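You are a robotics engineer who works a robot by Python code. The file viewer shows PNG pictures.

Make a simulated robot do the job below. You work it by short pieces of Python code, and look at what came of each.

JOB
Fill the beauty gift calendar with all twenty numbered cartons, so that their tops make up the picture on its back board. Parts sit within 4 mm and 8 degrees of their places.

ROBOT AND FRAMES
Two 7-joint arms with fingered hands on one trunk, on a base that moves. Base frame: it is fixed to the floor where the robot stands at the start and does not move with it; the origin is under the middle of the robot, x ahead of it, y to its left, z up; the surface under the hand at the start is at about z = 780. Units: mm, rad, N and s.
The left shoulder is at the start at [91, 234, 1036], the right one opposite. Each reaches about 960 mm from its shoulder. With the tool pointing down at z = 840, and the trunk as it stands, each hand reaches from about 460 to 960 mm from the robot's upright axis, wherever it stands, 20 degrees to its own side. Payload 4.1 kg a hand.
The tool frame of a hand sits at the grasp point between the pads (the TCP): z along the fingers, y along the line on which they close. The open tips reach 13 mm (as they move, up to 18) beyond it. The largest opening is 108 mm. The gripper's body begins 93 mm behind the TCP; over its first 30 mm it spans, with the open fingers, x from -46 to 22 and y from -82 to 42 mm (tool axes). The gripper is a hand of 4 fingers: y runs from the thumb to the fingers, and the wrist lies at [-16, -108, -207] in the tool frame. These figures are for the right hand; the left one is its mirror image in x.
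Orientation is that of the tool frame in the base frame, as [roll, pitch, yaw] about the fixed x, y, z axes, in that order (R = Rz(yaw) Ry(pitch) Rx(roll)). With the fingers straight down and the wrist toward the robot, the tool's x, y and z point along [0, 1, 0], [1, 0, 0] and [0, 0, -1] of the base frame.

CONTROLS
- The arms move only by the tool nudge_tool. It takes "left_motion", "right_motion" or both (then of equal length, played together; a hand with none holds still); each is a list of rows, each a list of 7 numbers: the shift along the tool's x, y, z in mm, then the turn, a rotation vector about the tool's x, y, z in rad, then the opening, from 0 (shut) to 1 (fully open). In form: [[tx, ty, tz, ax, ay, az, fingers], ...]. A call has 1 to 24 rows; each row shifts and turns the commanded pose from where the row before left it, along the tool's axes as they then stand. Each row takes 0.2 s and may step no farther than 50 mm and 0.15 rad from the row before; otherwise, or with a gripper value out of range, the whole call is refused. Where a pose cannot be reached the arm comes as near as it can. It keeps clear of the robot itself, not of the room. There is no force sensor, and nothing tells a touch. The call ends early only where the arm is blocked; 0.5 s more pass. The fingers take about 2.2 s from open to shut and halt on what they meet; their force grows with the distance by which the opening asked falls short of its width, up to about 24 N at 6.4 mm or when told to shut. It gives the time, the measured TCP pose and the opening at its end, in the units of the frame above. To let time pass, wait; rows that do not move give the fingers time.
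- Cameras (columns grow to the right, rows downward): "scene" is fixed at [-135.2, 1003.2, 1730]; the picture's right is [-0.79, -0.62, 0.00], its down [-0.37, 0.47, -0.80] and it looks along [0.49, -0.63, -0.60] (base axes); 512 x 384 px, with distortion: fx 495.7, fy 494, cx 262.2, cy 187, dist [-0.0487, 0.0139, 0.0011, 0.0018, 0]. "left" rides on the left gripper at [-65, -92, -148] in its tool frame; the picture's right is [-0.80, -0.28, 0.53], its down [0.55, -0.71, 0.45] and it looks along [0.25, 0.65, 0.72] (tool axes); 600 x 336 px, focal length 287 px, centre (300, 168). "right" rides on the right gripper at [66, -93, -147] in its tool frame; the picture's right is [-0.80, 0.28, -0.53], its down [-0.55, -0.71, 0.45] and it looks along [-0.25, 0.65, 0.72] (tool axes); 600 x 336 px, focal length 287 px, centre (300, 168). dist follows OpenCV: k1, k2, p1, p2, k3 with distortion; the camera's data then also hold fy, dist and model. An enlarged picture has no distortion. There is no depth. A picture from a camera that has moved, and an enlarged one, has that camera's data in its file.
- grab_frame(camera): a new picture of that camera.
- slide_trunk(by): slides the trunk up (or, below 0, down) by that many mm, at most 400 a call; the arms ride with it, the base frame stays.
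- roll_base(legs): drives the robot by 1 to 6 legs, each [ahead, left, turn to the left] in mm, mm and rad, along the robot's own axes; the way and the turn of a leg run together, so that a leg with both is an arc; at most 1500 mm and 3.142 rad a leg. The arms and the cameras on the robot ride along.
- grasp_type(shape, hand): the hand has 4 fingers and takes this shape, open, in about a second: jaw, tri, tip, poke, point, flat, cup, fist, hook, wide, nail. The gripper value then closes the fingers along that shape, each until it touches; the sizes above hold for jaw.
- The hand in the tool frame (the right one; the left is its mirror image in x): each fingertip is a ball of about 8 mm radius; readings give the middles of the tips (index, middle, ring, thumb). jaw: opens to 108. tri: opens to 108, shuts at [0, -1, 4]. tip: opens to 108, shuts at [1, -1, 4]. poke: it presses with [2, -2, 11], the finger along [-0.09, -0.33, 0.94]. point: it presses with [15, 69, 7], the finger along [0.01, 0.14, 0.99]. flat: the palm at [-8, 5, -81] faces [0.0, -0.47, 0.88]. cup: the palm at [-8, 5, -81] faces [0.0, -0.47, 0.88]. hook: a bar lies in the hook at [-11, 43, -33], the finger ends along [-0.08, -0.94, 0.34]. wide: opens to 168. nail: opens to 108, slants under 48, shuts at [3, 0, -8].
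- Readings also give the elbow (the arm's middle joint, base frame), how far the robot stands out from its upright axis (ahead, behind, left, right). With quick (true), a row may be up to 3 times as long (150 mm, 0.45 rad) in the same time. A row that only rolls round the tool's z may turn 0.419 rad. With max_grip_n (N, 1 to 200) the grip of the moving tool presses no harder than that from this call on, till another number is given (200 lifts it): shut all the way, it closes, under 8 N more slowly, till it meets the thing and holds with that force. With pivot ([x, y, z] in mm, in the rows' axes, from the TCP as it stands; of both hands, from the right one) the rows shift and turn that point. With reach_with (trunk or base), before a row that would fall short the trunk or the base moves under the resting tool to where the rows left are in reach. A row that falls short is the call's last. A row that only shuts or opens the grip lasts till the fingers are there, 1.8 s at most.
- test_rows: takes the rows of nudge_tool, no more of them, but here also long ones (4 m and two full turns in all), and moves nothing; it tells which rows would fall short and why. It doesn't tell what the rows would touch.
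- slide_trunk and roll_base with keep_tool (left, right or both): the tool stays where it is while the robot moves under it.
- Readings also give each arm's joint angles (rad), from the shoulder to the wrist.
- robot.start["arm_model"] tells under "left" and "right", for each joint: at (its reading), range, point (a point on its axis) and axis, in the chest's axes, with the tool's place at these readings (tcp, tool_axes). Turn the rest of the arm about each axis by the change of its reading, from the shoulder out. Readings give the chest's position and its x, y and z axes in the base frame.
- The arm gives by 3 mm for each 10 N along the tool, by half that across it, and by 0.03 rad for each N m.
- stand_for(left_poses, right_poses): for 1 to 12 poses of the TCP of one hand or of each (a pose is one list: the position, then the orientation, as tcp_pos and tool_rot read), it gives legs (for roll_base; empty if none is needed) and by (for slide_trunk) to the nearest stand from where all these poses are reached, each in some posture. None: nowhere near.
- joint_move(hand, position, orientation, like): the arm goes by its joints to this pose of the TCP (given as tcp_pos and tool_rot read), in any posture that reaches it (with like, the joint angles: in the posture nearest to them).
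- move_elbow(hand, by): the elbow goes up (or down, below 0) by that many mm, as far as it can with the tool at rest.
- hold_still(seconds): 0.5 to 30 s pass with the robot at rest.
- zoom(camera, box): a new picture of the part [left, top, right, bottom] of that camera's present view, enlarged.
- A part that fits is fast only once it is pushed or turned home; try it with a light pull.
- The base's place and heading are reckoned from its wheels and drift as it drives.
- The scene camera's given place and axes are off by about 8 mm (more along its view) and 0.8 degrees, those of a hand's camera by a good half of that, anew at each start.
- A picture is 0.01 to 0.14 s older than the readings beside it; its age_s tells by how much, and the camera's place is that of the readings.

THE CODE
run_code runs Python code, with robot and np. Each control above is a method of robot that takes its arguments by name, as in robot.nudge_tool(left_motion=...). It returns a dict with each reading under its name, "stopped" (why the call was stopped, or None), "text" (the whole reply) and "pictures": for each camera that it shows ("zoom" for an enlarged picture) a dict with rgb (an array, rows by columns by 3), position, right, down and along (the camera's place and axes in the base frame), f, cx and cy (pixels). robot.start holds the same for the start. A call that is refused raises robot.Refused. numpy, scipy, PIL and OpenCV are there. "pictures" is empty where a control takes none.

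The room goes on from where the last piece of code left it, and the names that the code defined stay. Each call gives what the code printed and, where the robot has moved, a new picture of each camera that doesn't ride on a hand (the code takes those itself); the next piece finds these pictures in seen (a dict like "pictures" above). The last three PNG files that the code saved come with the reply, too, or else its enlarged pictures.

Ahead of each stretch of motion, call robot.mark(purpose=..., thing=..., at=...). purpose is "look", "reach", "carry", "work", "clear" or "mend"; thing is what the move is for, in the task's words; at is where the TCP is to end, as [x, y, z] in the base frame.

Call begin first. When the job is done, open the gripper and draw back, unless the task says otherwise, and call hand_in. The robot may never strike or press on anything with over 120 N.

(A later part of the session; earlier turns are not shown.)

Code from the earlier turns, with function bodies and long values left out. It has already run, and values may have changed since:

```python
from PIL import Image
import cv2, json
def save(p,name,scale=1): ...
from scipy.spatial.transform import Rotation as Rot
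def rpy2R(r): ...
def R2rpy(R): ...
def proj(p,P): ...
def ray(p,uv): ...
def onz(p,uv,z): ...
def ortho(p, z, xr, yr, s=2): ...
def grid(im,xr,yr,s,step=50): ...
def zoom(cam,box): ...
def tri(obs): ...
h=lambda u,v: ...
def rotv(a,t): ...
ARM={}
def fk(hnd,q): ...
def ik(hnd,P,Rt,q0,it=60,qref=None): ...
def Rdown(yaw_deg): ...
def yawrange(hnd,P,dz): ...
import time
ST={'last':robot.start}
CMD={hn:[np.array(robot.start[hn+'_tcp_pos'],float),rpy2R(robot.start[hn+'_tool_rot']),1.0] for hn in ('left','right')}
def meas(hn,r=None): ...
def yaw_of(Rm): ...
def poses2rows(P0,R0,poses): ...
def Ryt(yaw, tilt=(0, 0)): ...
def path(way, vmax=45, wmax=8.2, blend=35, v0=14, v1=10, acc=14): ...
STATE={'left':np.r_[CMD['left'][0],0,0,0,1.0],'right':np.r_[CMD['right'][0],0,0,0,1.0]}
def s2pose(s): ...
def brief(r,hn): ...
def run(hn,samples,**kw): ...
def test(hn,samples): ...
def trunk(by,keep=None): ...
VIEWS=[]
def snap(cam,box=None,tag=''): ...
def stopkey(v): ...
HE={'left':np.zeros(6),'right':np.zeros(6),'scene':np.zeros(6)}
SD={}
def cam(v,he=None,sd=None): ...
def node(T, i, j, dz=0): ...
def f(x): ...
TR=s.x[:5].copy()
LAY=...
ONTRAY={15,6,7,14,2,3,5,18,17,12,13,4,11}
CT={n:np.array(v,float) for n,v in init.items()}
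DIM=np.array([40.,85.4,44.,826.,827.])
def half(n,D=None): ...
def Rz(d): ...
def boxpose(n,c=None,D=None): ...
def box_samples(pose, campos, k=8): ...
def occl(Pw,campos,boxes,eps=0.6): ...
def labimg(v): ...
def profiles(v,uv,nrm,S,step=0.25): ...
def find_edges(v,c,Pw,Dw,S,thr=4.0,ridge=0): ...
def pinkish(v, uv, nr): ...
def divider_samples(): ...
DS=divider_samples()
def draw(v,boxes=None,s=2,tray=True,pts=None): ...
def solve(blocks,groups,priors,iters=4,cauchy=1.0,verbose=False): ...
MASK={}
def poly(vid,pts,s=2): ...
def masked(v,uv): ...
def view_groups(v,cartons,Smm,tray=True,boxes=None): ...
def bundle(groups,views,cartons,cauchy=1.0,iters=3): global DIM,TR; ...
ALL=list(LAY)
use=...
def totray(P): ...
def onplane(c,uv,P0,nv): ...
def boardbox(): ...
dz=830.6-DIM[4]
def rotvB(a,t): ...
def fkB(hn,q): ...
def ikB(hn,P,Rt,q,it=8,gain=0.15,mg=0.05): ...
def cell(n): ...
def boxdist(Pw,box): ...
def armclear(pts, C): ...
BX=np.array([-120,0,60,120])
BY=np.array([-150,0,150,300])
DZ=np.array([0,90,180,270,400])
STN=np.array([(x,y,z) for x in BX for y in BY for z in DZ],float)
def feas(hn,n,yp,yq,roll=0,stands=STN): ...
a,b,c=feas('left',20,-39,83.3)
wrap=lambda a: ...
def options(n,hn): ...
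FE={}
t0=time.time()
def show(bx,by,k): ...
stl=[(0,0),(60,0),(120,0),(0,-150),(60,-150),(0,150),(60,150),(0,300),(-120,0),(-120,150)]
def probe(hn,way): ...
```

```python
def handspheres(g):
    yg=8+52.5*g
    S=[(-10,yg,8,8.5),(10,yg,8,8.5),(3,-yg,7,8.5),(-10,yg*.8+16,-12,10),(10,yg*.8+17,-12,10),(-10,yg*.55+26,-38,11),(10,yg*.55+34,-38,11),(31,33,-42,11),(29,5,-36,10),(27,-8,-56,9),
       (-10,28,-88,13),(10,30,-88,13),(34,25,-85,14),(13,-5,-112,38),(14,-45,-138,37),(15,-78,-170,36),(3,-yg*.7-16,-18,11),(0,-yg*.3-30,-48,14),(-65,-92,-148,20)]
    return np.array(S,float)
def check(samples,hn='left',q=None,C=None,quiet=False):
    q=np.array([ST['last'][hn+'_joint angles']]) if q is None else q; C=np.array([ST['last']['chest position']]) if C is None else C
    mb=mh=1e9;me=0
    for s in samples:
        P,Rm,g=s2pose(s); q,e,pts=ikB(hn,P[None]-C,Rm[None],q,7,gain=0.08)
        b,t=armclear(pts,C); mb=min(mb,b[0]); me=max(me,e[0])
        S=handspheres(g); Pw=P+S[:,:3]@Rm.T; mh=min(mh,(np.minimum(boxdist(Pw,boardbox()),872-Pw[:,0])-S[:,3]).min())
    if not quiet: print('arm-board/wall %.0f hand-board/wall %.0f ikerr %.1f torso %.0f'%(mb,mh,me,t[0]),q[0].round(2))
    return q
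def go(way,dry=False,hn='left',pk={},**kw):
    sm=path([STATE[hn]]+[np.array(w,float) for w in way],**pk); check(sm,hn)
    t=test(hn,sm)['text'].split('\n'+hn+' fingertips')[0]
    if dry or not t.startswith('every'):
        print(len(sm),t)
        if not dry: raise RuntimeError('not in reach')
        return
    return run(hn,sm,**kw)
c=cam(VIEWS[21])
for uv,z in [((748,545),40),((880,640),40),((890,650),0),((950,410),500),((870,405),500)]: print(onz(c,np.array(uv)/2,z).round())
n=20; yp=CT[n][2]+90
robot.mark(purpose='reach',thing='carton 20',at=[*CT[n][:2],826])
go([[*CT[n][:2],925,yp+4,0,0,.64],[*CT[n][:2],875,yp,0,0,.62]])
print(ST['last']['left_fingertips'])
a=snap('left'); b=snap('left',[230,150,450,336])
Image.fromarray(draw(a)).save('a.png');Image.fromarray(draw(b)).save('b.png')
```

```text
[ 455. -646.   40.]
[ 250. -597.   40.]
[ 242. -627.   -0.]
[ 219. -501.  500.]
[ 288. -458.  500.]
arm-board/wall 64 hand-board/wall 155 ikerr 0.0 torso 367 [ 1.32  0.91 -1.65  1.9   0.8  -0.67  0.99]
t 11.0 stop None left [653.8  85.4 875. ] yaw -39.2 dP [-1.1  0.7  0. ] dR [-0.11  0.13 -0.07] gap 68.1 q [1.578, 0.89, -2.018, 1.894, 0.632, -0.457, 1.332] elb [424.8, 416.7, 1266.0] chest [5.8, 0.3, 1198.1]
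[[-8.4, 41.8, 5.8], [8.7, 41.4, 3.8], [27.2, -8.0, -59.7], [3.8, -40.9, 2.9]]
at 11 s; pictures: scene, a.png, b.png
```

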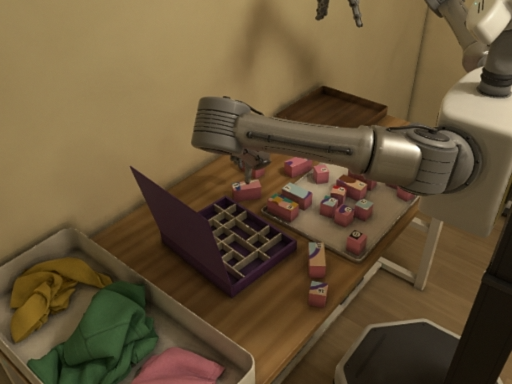

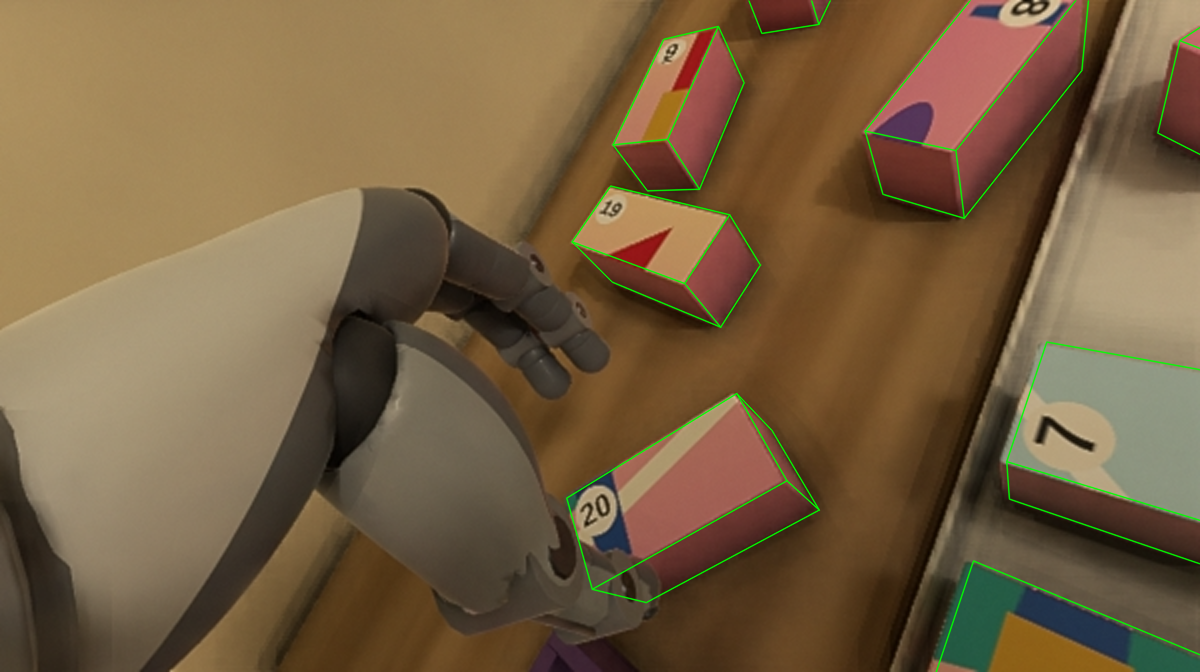

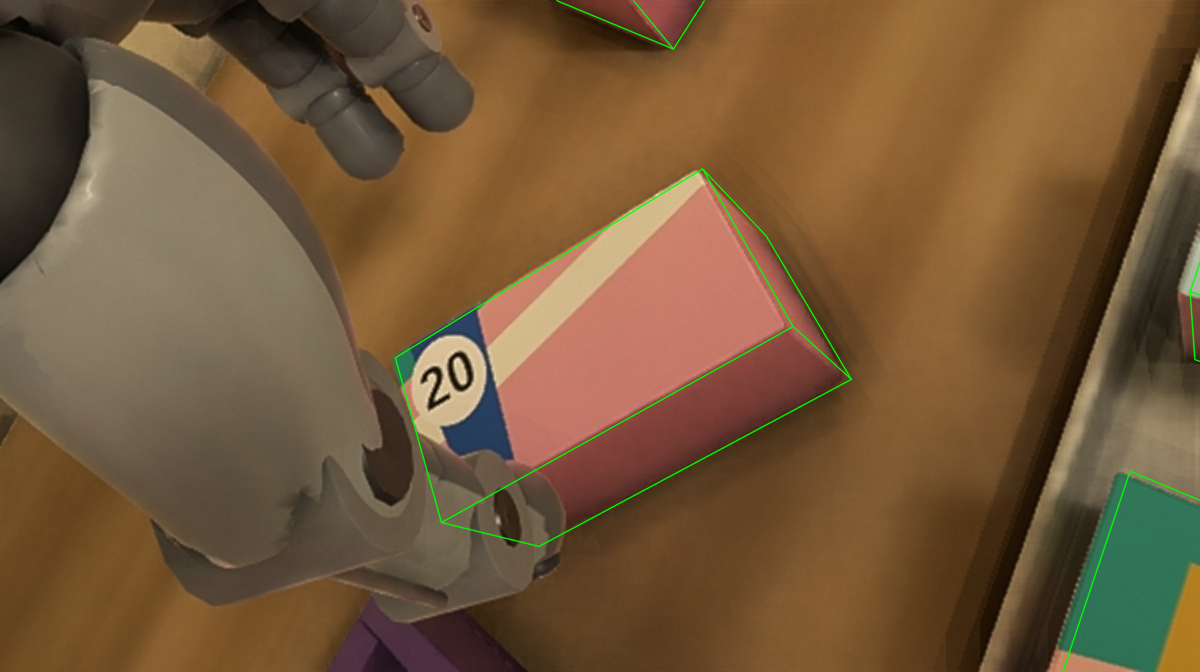

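```python
poly(b['id'],[(440,445),(560,460),(575,560),(400,630)])
b2=snap('left',[290,0,600,174]); 
use[a['id']]=[19,9,8,7,15,6]; use[b['id']]=[20]; use[b2['id']]=[19,9,8,15]
for Smm,cy in ((2.5,1),(1.5,.7),(1.2,.5)):
    gs=[]
    for vid,cs in use.items(): gs+=view_groups(VIEWS[vid],cs,Smm,tray=vid in (1,12,16,9,20,21))
    cov=bundle(gs,[VIEWS[i] for i in use],ALL,cauchy=cy)
GS0=gs; V0=[VIEWS[i] for i in use]
print(TR,cov['tr']);print(DIM,cov['dim'])
for cn in HE: print(cn,HE[cn][:3],np.degrees(HE[cn][3:]),cov['he_'+cn][:3],np.degrees(cov['he_'+cn][3:]))
for k in SD: print(k[0],SD[k][:3],np.degrees(SD[k][3:]))
print(CT[20])
def toolnow(v):
    sd=SD.get(stopkey(v),np.zeros(6)); return v['tP']+sd[:3],Rot.from_rotvec(sd[3:]).as_matrix()@v['tR']
def drawtips(im,v,P,Rm,tips,s=2):
    c=cam(v)
    for t in tips:
        W=P+Rm@t; u=proj(c,W)*s; cv2.circle(im,tuple(u.round().astype(int)),int(8*v['f']/((W-c['position'])@c['along'])*s),(0,255,255),1,cv2.LINE_AA)
    return im
sz=snap('scene',[205,145,291,210]); P,Rm=toolnow(b)
Image.fromarray(drawtips(draw(sz,tray=False),sz,P,Rm,b['tips'])).save('a.png')
Image.fromarray(drawtips(draw(b,tray=False),b,P,Rm,b['tips'])).save('b.png')
```

```text
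n 6309 med 0.14 inl 0.94
n 6297 med 0.14 inl 0.96
n 6286 med 0.13 inl 0.96
[552.614 287.858  -6.665  45.876 815.031] [0.673 0.612 0.16  0.113 2.099]
[ 39.566  85.401  43.94  826.238 830.256] [0.099 0.197 0.149 2.061 2.046]
left [ 1.099 -2.23  -5.567] [ 0.094 -0.029 -0.02 ] [1.204 1.11  1.499] [0.112 0.086 0.116]
right [-0.345  0.234  6.672] [ 0.107 -0.046 -0.142] [1.671 1.529 1.714] [0.131 0.128 0.131]
scene [ -2.387  -0.432 -10.615] [ 0.094 -0.153  0.374] [3.07  2.088 3.237] [0.052 0.119 0.1  ]
left [0.209 0.532 0.189] [ 0.04  -0.016  0.013]
right [-0.022 -0.566 -0.33 ] [-0.052  0.011 -0.002]
left [-0.063 -0.336 -0.277] [-0.029  0.011  0.017]
right [0.141 0.521 0.181] [ 0.05  -0.011  0.009]
left [ 0.012 -0.069  0.064] [ 0.008 -0.002 -0.026]
left [-0.288 -0.111  0.154] [-0.001  0.015 -0.003]
[ 655.524   84.465 -129.069]
at 11 s; pictures: a.png, b.png
```

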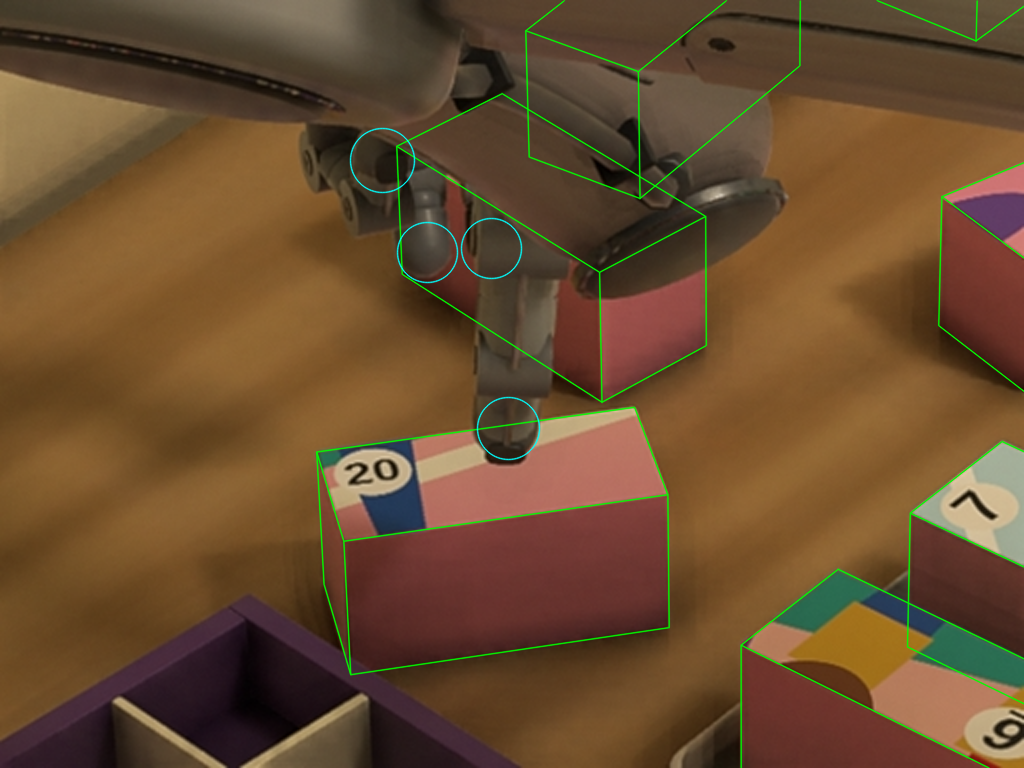

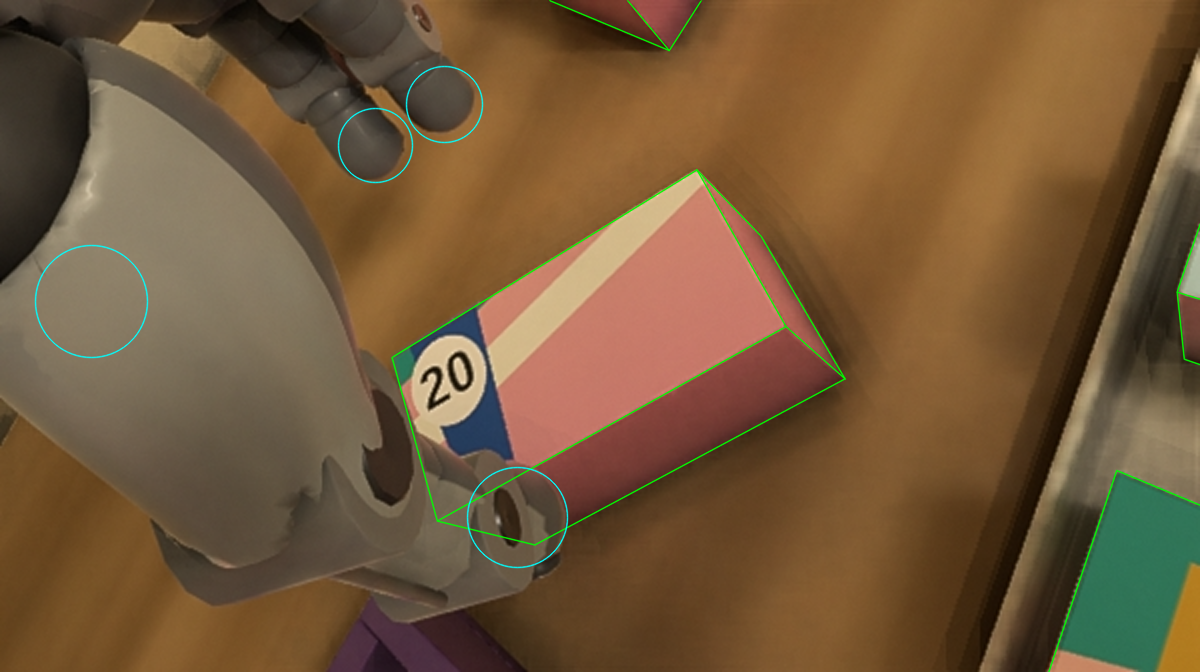

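```python
def grip(g,hn='left',**kw):
    s=STATE[hn].copy(); s[6]=g; return run(hn,[s],**kw)
go([[*CT[20][:2],845,yp,0,0,.56],[*CT[20][:2],822,yp,0,0,.52]],pk=dict(v0=14,v1=6,acc=8))
print(ST['last']['left_fingertips'])
grip(0,max_grip_n=8); print(ST['last']['left_fingertips'])
g1=snap('left',[230,150,450,310]); sz=snap('scene',[205,155,291,220])
P,Rm=meas('left')
Image.fromarray(drawtips(draw(sz,tray=False),sz,P,Rm,g1['tips'])).save('a.png')
Image.fromarray(drawtips(draw(g1,tray=False),g1,P,Rm,g1['tips'])).save('b.png')
```

```text
arm-board/wall 64 hand-board/wall 156 ikerr 0.0 torso 370 [ 1.35  0.85 -1.84  1.81  0.62 -0.53  1.19]
t 12.2 stop None left [653.1  85.9 822.8] yaw -39.2 dP [-2.4  1.4  0.8] dR [-0.04  0.22 -0.08] gap 55.9 q [1.436, 0.846, -1.967, 1.813, 0.534, -0.464, 1.337] elb [430.2, 415.3, 1211.0] chest [5.8, 0.1, 1198.0]
[[-8.8, 36.5, 4.1], [8.6, 35.9, 4.1], [26.8, -7.9, -58.8], [3.5, -35.4, 3.1]]
t 13.5 stop None left [653.2  85.9 823. ] yaw -39.1 dP [-2.3  1.4  1. ] dR [-0.08  0.18  0.04] gap 37.7 q [1.436, 0.846, -1.965, 1.813, 0.534, -0.464, 1.337] elb [430.2, 415.3, 1211.0] chest [5.8, 0.1, 1198.0]
[[-9.0, 23.9, 3.9], [9.0, 23.8, 3.8], [27.3, -8.5, -60.8], [2.4, -29.2, 2.7]]
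at 14 s; pictures: scene, a.png, b.png
```

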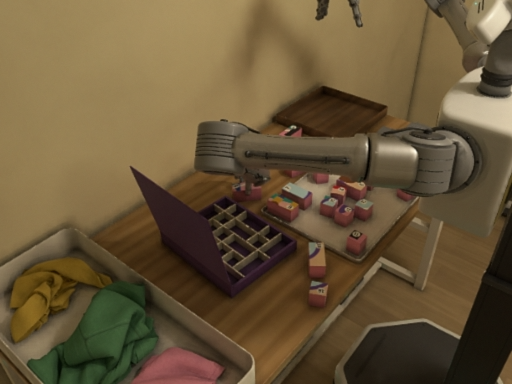

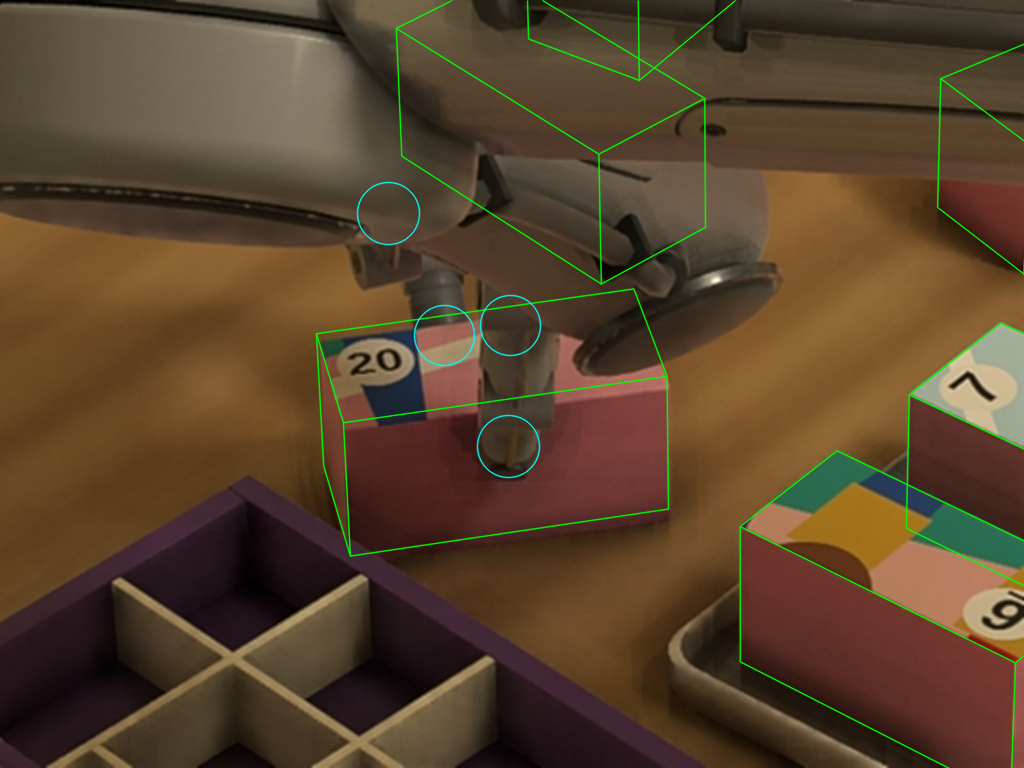

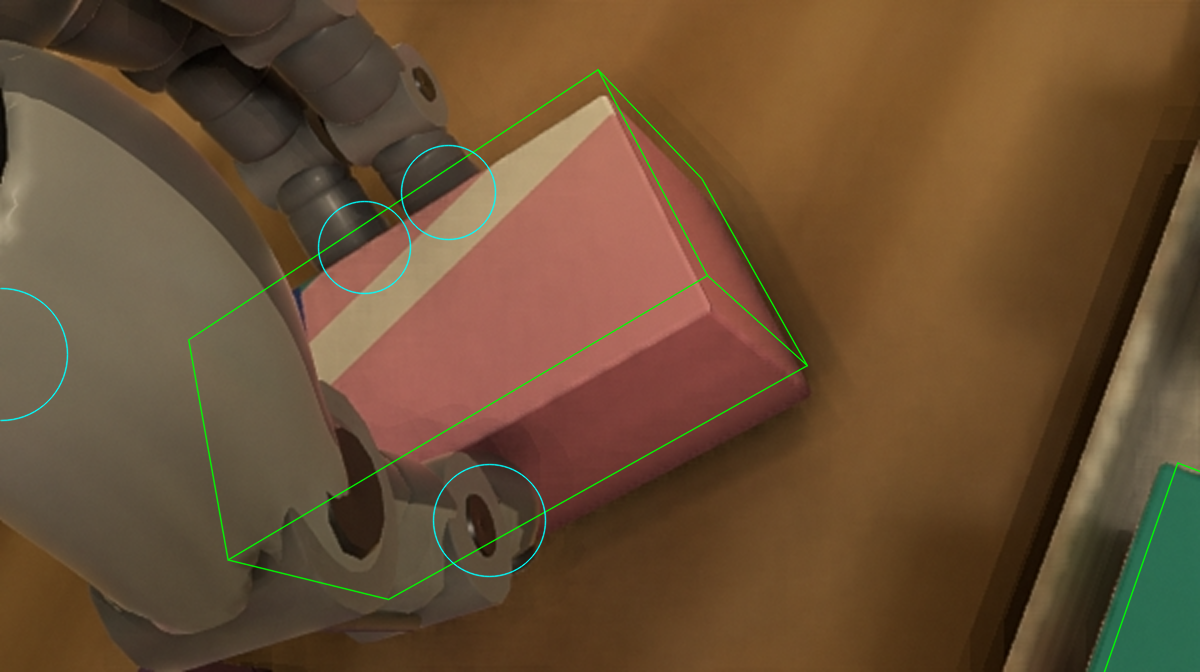

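```python
HANDPG=np.array([(-5,160),(180,88),(215,92),(230,110),(222,158),(254,186),(272,228),(280,248),(290,275),(280,305),(230,322),(215,340),(-5,340)],np.float32)
def fingerspheres(tips):
    S=[]
    for i in (0,1):
        t=tips[i]; S+=[(*t,9.5),(t[0],t[1]+6,t[2]-12,12),(t[0],t[1]+9,t[2]-26,12),(t[0],t[1]*.55+28,t[2]-42,14),(t[0],t[1]*.3+28,t[2]-65,14)]
    t=tips[3]; S+=[(*t,11),(t[0],t[1]-4,t[2]-12,13.5),(t[0],t[1]-4,t[2]-26,13),(t[0],t[1]*.6-14,t[2]-42,15)]
    return np.array(S)
def sph_occl(Pw,campos,Sw,rad):
    d=Pw-campos; Ln=np.linalg.norm(d,axis=1); d=d/Ln[:,None]; oc=np.zeros(len(Pw),bool)
    for s,r in zip(Sw,rad):
        t=d@(s-campos); dist=np.linalg.norm(campos+t[:,None]*d-s,axis=1); oc|=(dist<r)&(t<Ln+2)
    return oc
def masked(v,uv,Pw=None):
    m=np.zeros(len(uv),bool)
    for pg in MASK.get(v['id'],[]): m|=np.array([cv2.pointPolygonTest(pg,(float(a),float(b)),False)>=0 for a,b in uv],bool)
    if v['cam']=='left':
        u=(uv-[v['cx'],v['cy']])*286.9/v['f']+[300,168]
        m|=np.array([cv2.pointPolygonTest(HANDPG,(float(a),float(b)),False)>=0 for a,b in u],bool)
        P,Rm=toolnow(v); S=fingerspheres(v['tips']); c=cam(v)
        if Pw is None: d=ray(c,uv); Pw=c['position']+d*400
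        m|=sph_occl(Pw,c['position'],P+S[:,:3]@Rm.T,S[:,3])
    return m
def fit_box(views,pose,sig=(4,4,3,.08,.08,.08),Ss=(5,3,1.6,1.0),others=(),quiet=False):
    # pose: world (P,R,half) first guess; refine in 6 dof
    P0,R0,hf=pose; x=np.zeros(6)
    mk=lambda x:(P0+x[:3],Rot.from_rotvec(x[3:]).as_matrix()@R0,hf)
    for Smm in Ss:
        gs=[]
        for v in views:
            c=cam(v); ps=mk(x); sm=box_samples(ps,c['position'],k=14); Pw=ps[0]+(sm[:,:3]*hf)@ps[1].T; Dw=sm[:,3:]@ps[1].T
            dist=(ps[0]-c['position'])@c['along']; pxmm=v['f']/dist
            uv,nr,ok=find_edges(v,c,Pw,Dw,max(1.5,Smm*pxmm),thr=2.5); ok&=~masked(v,uv,Pw)&~occl(Pw,c['position'],others)
            v['used']=uv[ok]
            def fn(x,c=c,sm=sm[ok],uv=uv[ok],nr=nr[ok],pxmm=pxmm):
                P,Rm,_=mk(x); return ((proj(c,P+(sm[:,:3]*hf)@Rm.T)-uv)*nr).sum(1)/pxmm
            gs.append((['x'],fn,4.0))
        B,cov,rs=solve({'x':x},gs,{'x':(np.zeros(6),list(sig))},iters=4,cauchy=Smm*0.3); x=B['x']
    r=np.concatenate(rs)
    if not quiet: print('fit n',len(r),'med %.2f inl %.2f'%(np.median(np.abs(r)),(np.abs(r)<.4).mean()),'sd',cov['x'][:3].round(2),np.degrees(cov['x'][3:]).round(2))
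    return mk(x)
def to_tool(pose,P,Rm): return Rm.T@(pose[0]-P),Rm.T@pose[1],pose[2]
def from_tool(ih,P,Rm): return P+Rm@ih[0],Rm@ih[1],ih[2]
def angs(Rm):
    z=Rm[:,2]; return np.array([np.degrees(-z[1]),np.degrees(z[0]),np.degrees(np.arctan2(Rm[1,0],Rm[0,0]))]).round(2)
P,Rm=toolnow(g1); ih=to_tool(boxpose(20),P,Rm); print(ih[0]); ih[0][1]=(g1['tips'][:2,1].mean()+g1['tips'][3,1])/2
ps=fit_box([g1],from_tool(ih,P,Rm)); IH=to_tool(ps,P,Rm); print(ps[0],angs(ps[1]),IH[0])
Image.fromarray(draw(g1,[ps],tray=False,pts=g1['used'])).save('b.png')
```

```text
[ 0.407  2.739 18.727]
fit n 105 med 0.06 inl 0.90 sd [0.28 0.15 0.52] [0.22 0.23 0.22]
[653.413  87.705 804.123] [  -0.23   -0.03 -130.43] [ 1.592 -0.942 18.874]
at 14 s; pictures: b.png
```

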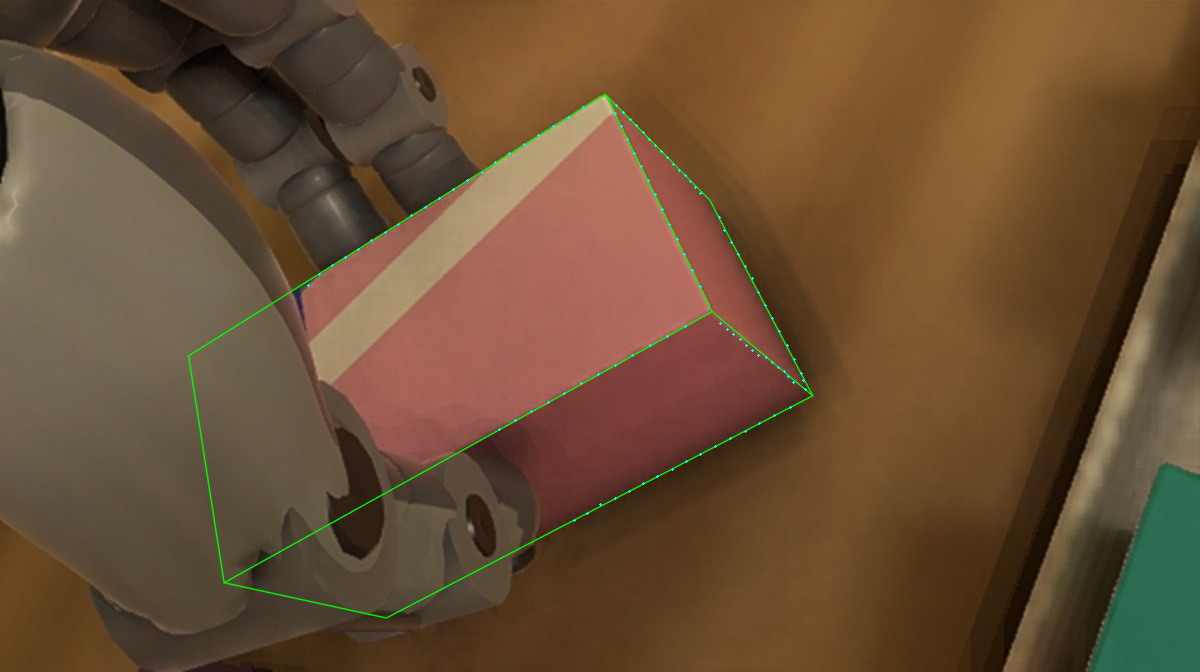

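```python
def pose2s(P,Rm,g,yaw_near):
    z=Rm[:,2]; ax=np.cross([0,0,-1.],z); s=np.linalg.norm(ax); rv=ax/s*np.arctan2(s,-z[2]) if s>1e-9 else np.zeros(3)
    R0=Rot.from_rotvec(-rv).as_matrix()@Rm; y=yaw_of(R0); y=yaw_near+wrap(y-yaw_near)
    return np.r_[P,y,np.degrees(rv[:2]),g]
def place_state(n,ih,zbot,yq,g=0):
    Rt=Rz(TR[2])@ih[1].T; Pc=np.r_[cell(n)[:2],zbot+DIM[2]/2]
    return pose2s(Pc-Rt@ih[0],Rt,g,yq)
def up(s,dz,g=None):
    s=np.array(s,float); s[2]+=dz
    if g is not None: s[6]=g
    return s
hv=place_state(20,IH,826,83.3); print(hv)
robot.mark(purpose='carry',thing='carton 20',at=list(up(hv,-38)[:3]))
go([up(STATE['left'],75),up(hv,30),hv],pk=dict(v0=8,acc=10,v1=8))
a=snap('left'); b=snap('left',[230,150,450,310])
P,Rm=toolnow(b); ps=fit_box([b],from_tool(IH,P,Rm),Ss=(3,1.6,1)); IH2=to_tool(ps,P,Rm); print(ps[0],angs(ps[1]),IH2[0],cell(20))
Image.fromarray(draw(a,[ps])).save('a.png');Image.fromarray(draw(b,[ps],pts=b['used'])).save('b.png')
```

```text
[548.967 243.17  866.84   84.704  -0.263   0.014   0.   ]
arm-board/wall 28 hand-board/wall 124 ikerr 4.0 torso 337 [ 1.2   0.9  -1.47  2.11  1.16 -1.96  2.95]
t 19.0 stop None left [547.9 243.5 866.5] yaw 84.5 dP [-1.1  0.3 -0.3] dR [ 0.19  0.22 -0.24] gap 36.2 q [1.312, 0.908, -1.616, 2.136, 1.218, -1.864, 3.016] elb [414.4, 444.2, 1191.6] chest [5.3, -0.6, 1201.6]
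fit n 109 med 0.09 inl 0.96 sd [0.09 0.26 0.47] [0.26 0.2  0.18]
[547.808 240.548 847.883] [-0.35 -0.54 -6.72] [-0.267 -2.917 18.621] [547.289 242.293 815.031]
at 19 s; pictures: scene, a.png, b.png
```

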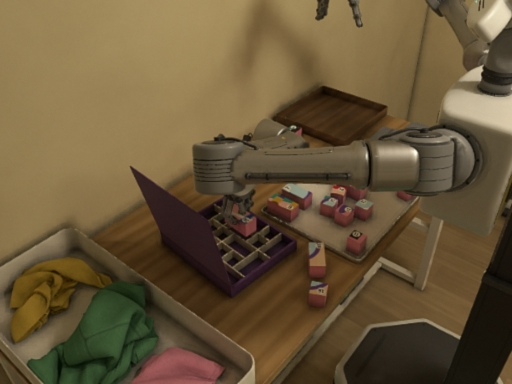

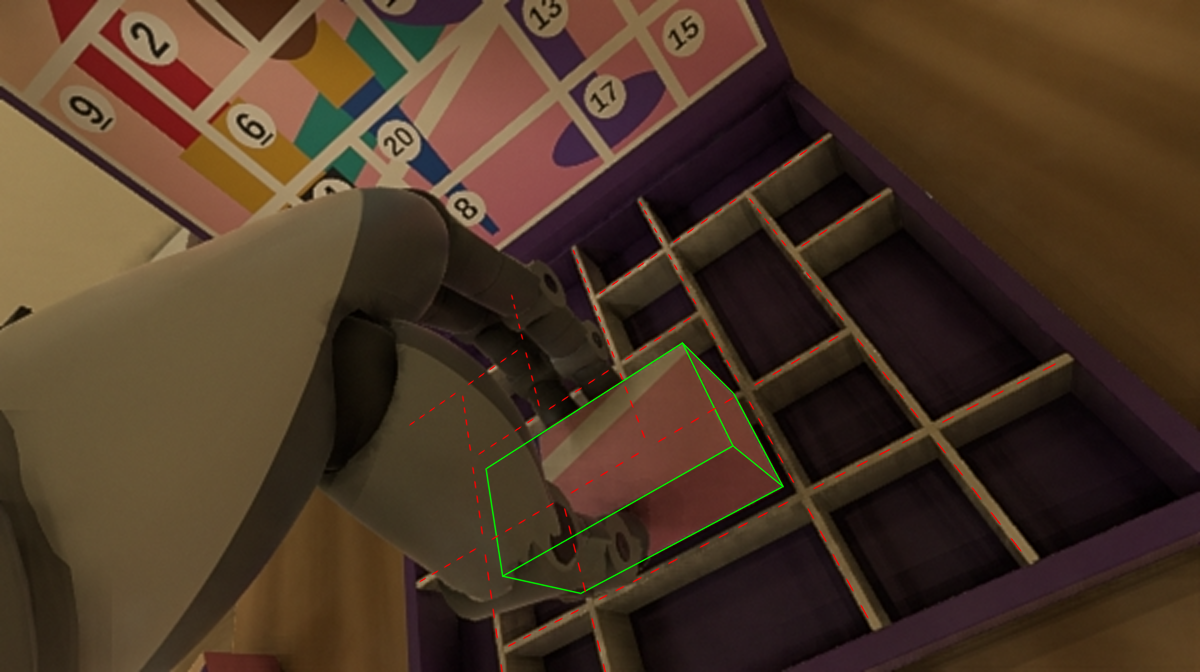

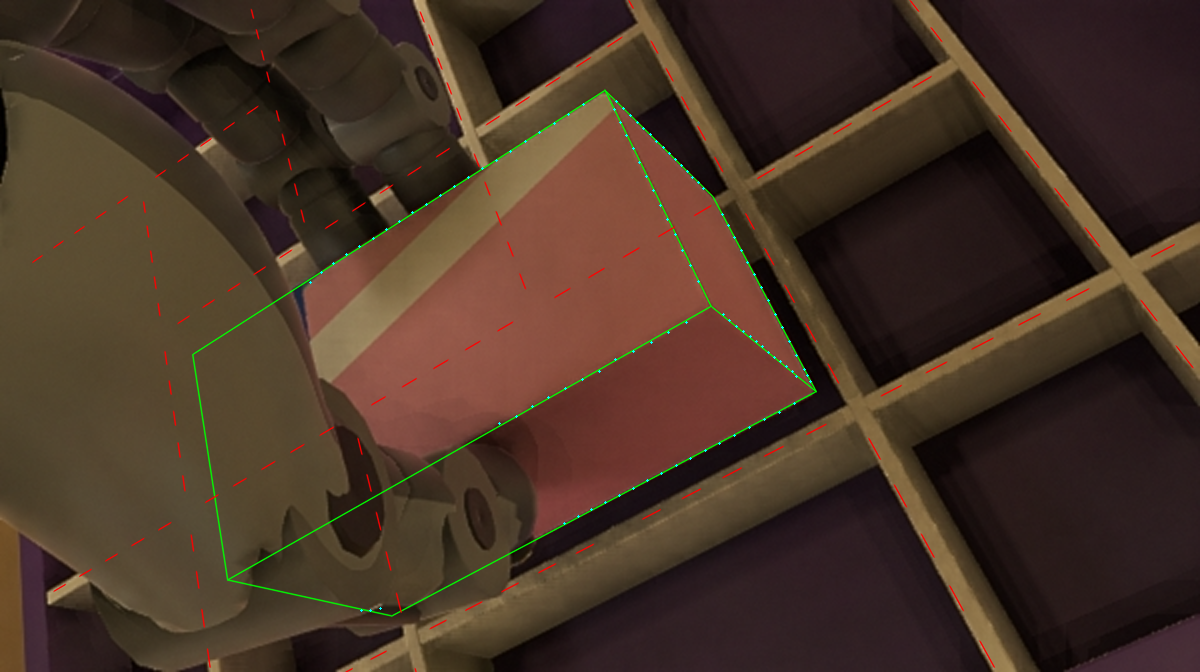

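```python
for v in VIEWS:
    if v['cam']=='left':
        C=np.stack([v['right'],v['down'],v['along']],1)
        if v['id']==0: M0=v['tR'].T@C
        print(v['id'],v['tP'],(v['tR'].T@(v['position']-v['tP'])).round(2),np.degrees(Rot.from_matrix(v['tR'].T@C@M0.T).as_rotvec()).round(2))
r=robot.grab_frame(camera='left'); print(r.keys())
```

```text
0 [ 610.   287.9 1136. ] [ -66.04  -92.29 -146.59] [-0.  0.  0.]
1 [ 610.   287.9 1136. ] [ -66.04  -92.29 -146.59] [-0.  0.  0.]
4 [ 609.2  287.6 1315.9] [ -64.74  -91.31 -147.59] [-0.12  0.06 -0.01]
12 [ 609.2  287.6 1315.9] [ -64.74  -91.31 -147.59] [-0.12  0.06 -0.01]
14 [ 559.7  148.9 1060.6] [ -64.06  -92.31 -146.74] [-0.26  0.14 -0.16]
15 [ 559.7  148.9 1060.6] [ -64.06  -92.31 -146.74] [-0.26  0.14 -0.16]
16 [ 559.7  148.9 1060.6] [ -64.06  -92.31 -146.74] [-0.26  0.14 -0.16]
17 [ 559.7  148.9 1060.6] [ -64.06  -92.31 -146.74] [-0.26  0.14 -0.16]
23 [ 559.7  148.9 1060.6] [ -64.06  -92.31 -146.74] [-0.26  0.14 -0.16]
24 [653.8  85.4 875. ] [ -65.45  -92.36 -148.05] [-0.11  0.15 -0.06]
25 [653.8  85.4 875. ] [ -65.45  -92.36 -148.05] [-0.11  0.15 -0.06]
26 [653.8  85.4 875. ] [ -65.45  -92.36 -148.05] [-0.11  0.15 -0.06]
28 [653.2  85.9 823. ] [ -64.51  -91.07 -147.16] [-0.13  0.08 -0.11]
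30 [547.9 243.5 866.5] [ -65.76  -92.97 -147.72] [-0.08  0.   -0.25]
31 [547.9 243.5 866.5] [ -65.76  -92.97 -147.72] [-0.08  0.   -0.25]
dict_keys(['stopped', 'text', 'taken', 'pictures'])
at 19 s; pictures: none, as the robot has not moved
```

```python
seenk={};
for v in VIEWS:
    if v['cam']=='left':
        C=np.stack([v['right'],v['down'],v['along']],1); seenk[tuple(v['tP'])]=(v['tR'].T@(v['position']-v['tP']),v['tR'].T@C)
MP=np.mean([m[0] for m in seenk.values()],0); MR=Rot.from_matrix([m[1] for m in seenk.values()]).mean().as_matrix(); print(MP)
def fixpose(v):
    C=np.stack([v['right'],v['down'],v['along']],1); U,_,Vt=np.linalg.svd(C); C=U@Vt
    v['rP'],v['rR']=v['tP'],v['tR']; v['tR']=C@MR.T; v['tP']=v['position']-v['tR']@MP
for v in VIEWS:
    if v['cam']=='left' and 'rP' not in v: fixpose(v)
_snap=snap
def snap(cam,box=None,tag=''):
    v=_snap(cam,box,tag)
    if cam=='left': fixpose(v)
    return v
SD={k:x for k,x in SD.items() if k[0]!='left'}
TR=np.r_[TR[:5],2.4]
DS2=np.concatenate([np.c_[DS,np.full(len(DS),s)] for s in (-1,1)])
def divpts(T,ds):
    k=ds[:,4]*T[5]/2/T[3]
    return node(T,ds[:,0]+k*ds[:,3],ds[:,1]+k*ds[:,2])
def signed_edges(v,c,Pw,Dw,Nw,S,thr):
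    uv=proj(c,Pw); tg=proj(c,Pw+Dw)-uv; tg/=np.linalg.norm(tg,axis=1)[:,None]+1e-9; nr=np.stack([tg[:,1],-tg[:,0]],1)
    nr*=np.sign(((proj(c,Pw+Nw)-uv)*nr).sum(1))[:,None]
    H,W=v['rgb'].shape[:2]; ok=(uv[:,0]>4)&(uv[:,0]<W-4)&(uv[:,1]>4)&(uv[:,1]<H-4)&((Pw-c['position'])@c['along']>20)
    uv=np.where(ok[:,None],uv,0); ts,pr=profiles(v,uv,nr,S+1); y=pr[...,1]
    g=np.zeros(y.shape); g[:,2:-2]=y[:,:-4]-y[:,4:]
    pk=np.zeros_like(g,bool); pk[:,3:-3]=(g[:,3:-3]>=g[:,2:-4])&(g[:,3:-3]>g[:,4:-2])
    sc=np.where(pk,np.sqrt(np.maximum(g,0))*np.exp(-0.75*(ts/S)**2),0); i=np.clip(sc.argmax(1),1,len(ts)-2); ar=np.arange(len(i))
    a,b,cc=g[ar,i-1],g[ar,i],g[ar,i+1]; den=np.minimum(a-2*b+cc,-1e-6); t=ts[i]+np.clip(0.5*(a-cc)/den,-1,1)*0.25
    return uv+t[:,None]*nr,nr,ok&(b>thr)&(sc[ar,i]>0)
def tray_group(v,Smm,boxes):
    c=cam(v); key=stopkey(v); deps0=['he_'+v['cam']]+([key] if key else [])
    Pw=divpts(TR,DS2); Dw=(node(TR,DS2[:,0]+DS2[:,2],DS2[:,1]+DS2[:,3])-node(TR,DS2[:,0],DS2[:,1]))/45
    Nw=Pw-node(TR,DS2[:,0],DS2[:,1]); dist=np.median(np.linalg.norm(Pw-c['position'],axis=1))
    uv,nr,ok=signed_edges(v,c,Pw,Dw,Nw,max(1.2,Smm*v['f']/dist),4)
    ok&=~occl(Pw,c['position'],list(boxes)+[boardbox()],eps=0.8)&~masked(v,uv,Pw)
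    if ok.sum()<8: return [],uv[ok]
    def fn(*args,ds=DS2[ok],uv=uv[ok],nr=nr[ok]): return ((proj(cam(v,args[0],args[1] if key else None),divpts(args[-1],ds))-uv)*nr).sum(1)
    return [(deps0+['tr'],fn,0.3)],uv[ok]
def bundle(groups,views,cartons,cauchy=1.0,iters=3):
    global TR,DIM
    B={'tr':TR.copy(),'dim':DIM.copy()}; Pr={'tr':(TR.copy(),[20,20,5,3,20,1]),'dim':(DIM.copy(),[5]*5)}
    for cn in HE:
        B['he_'+cn]=HE[cn].copy(); Pr['he_'+cn]=(np.zeros(6),[6,6,12,.01,.01,.01] if cn=='scene' else [3.5]*3+[.006]*3)
    for v in views:
        k=stopkey(v)
        if k: B[k]=SD.get(k,np.zeros(6)).copy(); Pr[k]=(np.zeros(6),[.5]*3+[.0012]*3)
    for n in cartons: B[('c',n)]=CT[n].copy(); Pr[('c',n)]=(CT[n].copy(),[10,10,10])
    B,cov,rs=solve(B,groups,Pr,iters=iters,cauchy=cauchy)
    TR=B['tr'];DIM=B['dim']
    for k in B:
        if isinstance(k,str) and k.startswith('he_'): HE[k[3:]]=B[k]
        elif isinstance(k,tuple) and k[0]=='c': CT[k[1]]=B[k]
        elif isinstance(k,tuple): SD[k]=B[k]
    r=np.concatenate(rs); print('n',len(r),'med',np.median(np.abs(r)).round(2),'inl',(np.abs(r)<1).mean().round(2))
    return cov
b3=snap('left',[300,40,600,336])
P,Rm=toolnow(b); HELD={v['id']:[from_tool(IH,P,Rm)] for v in (a,b,b3)}
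trayviews=[1,12,16,9,20,a['id'],b['id'],b3['id']]
for Smm,cy in ((2,1),(1.2,.6),(1.0,.5)):
    gs=[]
    for vid,cs in use.items(): gs+=view_groups(VIEWS[vid],cs,Smm,tray=False)
    for vid in trayviews: gs+=tray_group(VIEWS[vid],Smm,HELD.get(vid,[]))[0]
    V0=[VIEWS[i] for i in list(use)+trayviews]
    cov=bundle(gs,V0,ALL,cauchy=cy)
GS0=gs
print(TR,cov['tr']);print(DIM,cov['dim'])
for cn in HE: print(cn,HE[cn][:3],np.degrees(HE[cn][3:]),cov['he_'+cn][:3],np.degrees(cov['he_'+cn][3:]))
for k in SD: print(k[0],SD[k][:3],np.degrees(SD[k][3:]))
P,Rm=toolnow(b); ps=fit_box([b],from_tool(IH,P,Rm),Ss=(3,1.6,1)); IH=to_tool(ps,P,Rm); print(ps[0],angs(ps[1]),IH[0],cell(20),P-CMD['left'][0])
Image.fromarray(draw(b,[ps],pts=tray_group(b,1,[ps])[1])).save('b.png')
```

```text
[ -65.093  -92.052 -147.309]
n 7357 med 0.13 inl 0.96
n 7352 med 0.13 inl 0.97
n 7340 med 0.13 inl 0.97
[553.158 287.983  -6.671  45.921 815.097   3.102] [0.495 0.412 0.145 0.091 2.041 0.072]
[ 39.579  85.442  43.947 826.109 830.097] [0.085 0.166 0.136 2.022 2.008]
left [ 0.87  -2.16  -5.391] [ 0.149 -0.004 -0.002] [1.132 0.994 1.449] [0.1   0.074 0.11 ]
right [-0.157  0.265  6.775] [ 0.102 -0.037 -0.116] [1.589 1.463 1.669] [0.128 0.125 0.127]
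scene [ -2.995  -0.093 -10.834] [ 0.107 -0.137  0.389] [2.845 2.025 2.759] [0.05  0.113 0.096]
right [-0.021 -0.469 -0.282] [-0.062  0.014 -0.006]
right [0.106 0.433 0.179] [ 0.061 -0.014  0.011]
left [0.199 0.489 0.212] [ 0.052 -0.023  0.031]
left [-0.06  -0.279 -0.315] [-0.03   0.016  0.033]
left [ 0.247 -0.326 -0.003] [-0.014 -0.026 -0.028]
left [-0.234 -0.089  0.056] [0.009 0.019 0.011]
left [-0.244  0.215  0.141] [ 0.025  0.009 -0.05 ]
fit n 106 med 0.08 inl 0.96 sd [0.09 0.3  0.53] [0.26 0.21 0.2 ]
[547.479 240.986 848.105] [-0.27 -0.55 -6.8 ] [ 0.467 -1.513 18.807] [547.824 242.373 815.097] [-0.82  -0.693  0.068]
at 19 s; pictures: b.png
```

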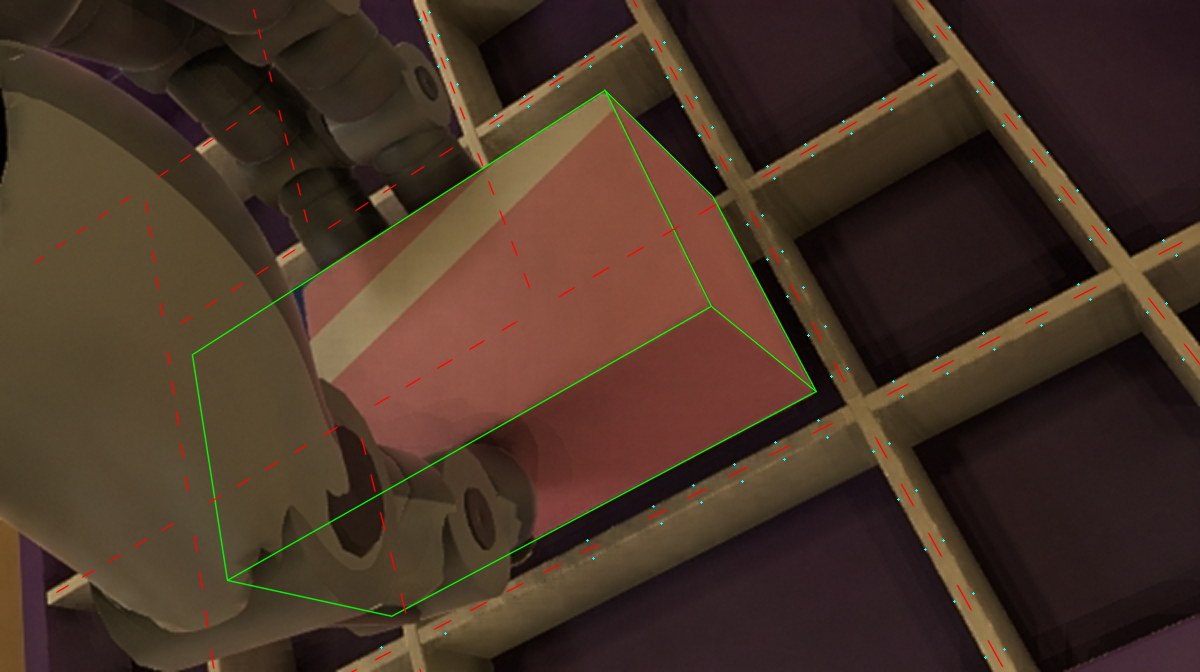

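```python
def corrected(sdes,v):
    # command that brings the true tool to sdes, given the registered view v at the present command
    P,Rm=toolnow(v); Pd,Rd,g=s2pose(sdes); Pc,Rc,_=CMD['left']
    return pose2s(Pd+(Pc-P),(Rc@Rm.T)@Rd,g,sdes[3])
ZF=TR[4]-28
s1=corrected(place_state(20,IH,ZF+1.0,83.3),b); print(s1,STATE['left'])
def insert(s1,zentry,**kw):
    s0=STATE['left']; zs=[]; z=zentry
    sm=[np.r_[s1[:2],(s0[2]+zentry)/2,s1[3:]],np.r_[s1[:2],zentry,s1[3:]]]
    n=max(1,int(np.ceil((zentry-s1[2])/7)))
    for k in range(1,n+1): sm.append(np.r_[s1[:2],zentry+(s1[2]-zentry)*k/n,s1[3:]])
    check(sm); return run('left',sm,**kw)
insert(s1,s1[2]+30)
a=snap('left'); b=snap('left',[230,150,450,310])
P,Rm=toolnow(b); ps=fit_box([b],from_tool(IH,P,Rm),Ss=(2,1),others=[(node(TR,3,2.5,-14),Rz(TR[2]),np.array([144,121,13.]))]); print(ps[0],angs(ps[1]),to_tool(ps,P,Rm)[0],P-CMD['left'][0])
Image.fromarray(draw(b,[ps])).save('b.png')
```

```text
[549.487 244.468 828.804  84.83    0.009   0.561   0.   ] [548.967 243.17  866.84   84.704  -0.263   0.014   0.   ]
arm-board/wall 11 hand-board/wall 115 ikerr 1.1 torso 336 [ 1.14  0.86 -1.51  2.05  1.09 -1.92  2.95]
t 20.8 stop None left [547.9 243.8 829.6] yaw 84.9 dP [-1.6 -0.7  0.8] dR [-0.08 -0.32  0.09] gap 36.2 q [1.257, 0.871, -1.646, 2.08, 1.152, -1.831, 3.019] elb [414.0, 437.8, 1167.7] chest [5.0, -0.8, 1201.7]
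fit n 56 med 0.05 inl 0.98 sd [0.32 1.68 1.96] [1.21 0.57 0.36]
[547.781 243.074 810.927] [ 0.58 -0.42 -6.44] [ 0.673 -0.482 19.691] [-0.91  -0.967  1.81 ]
at 21 s; pictures: scene, b.png
```

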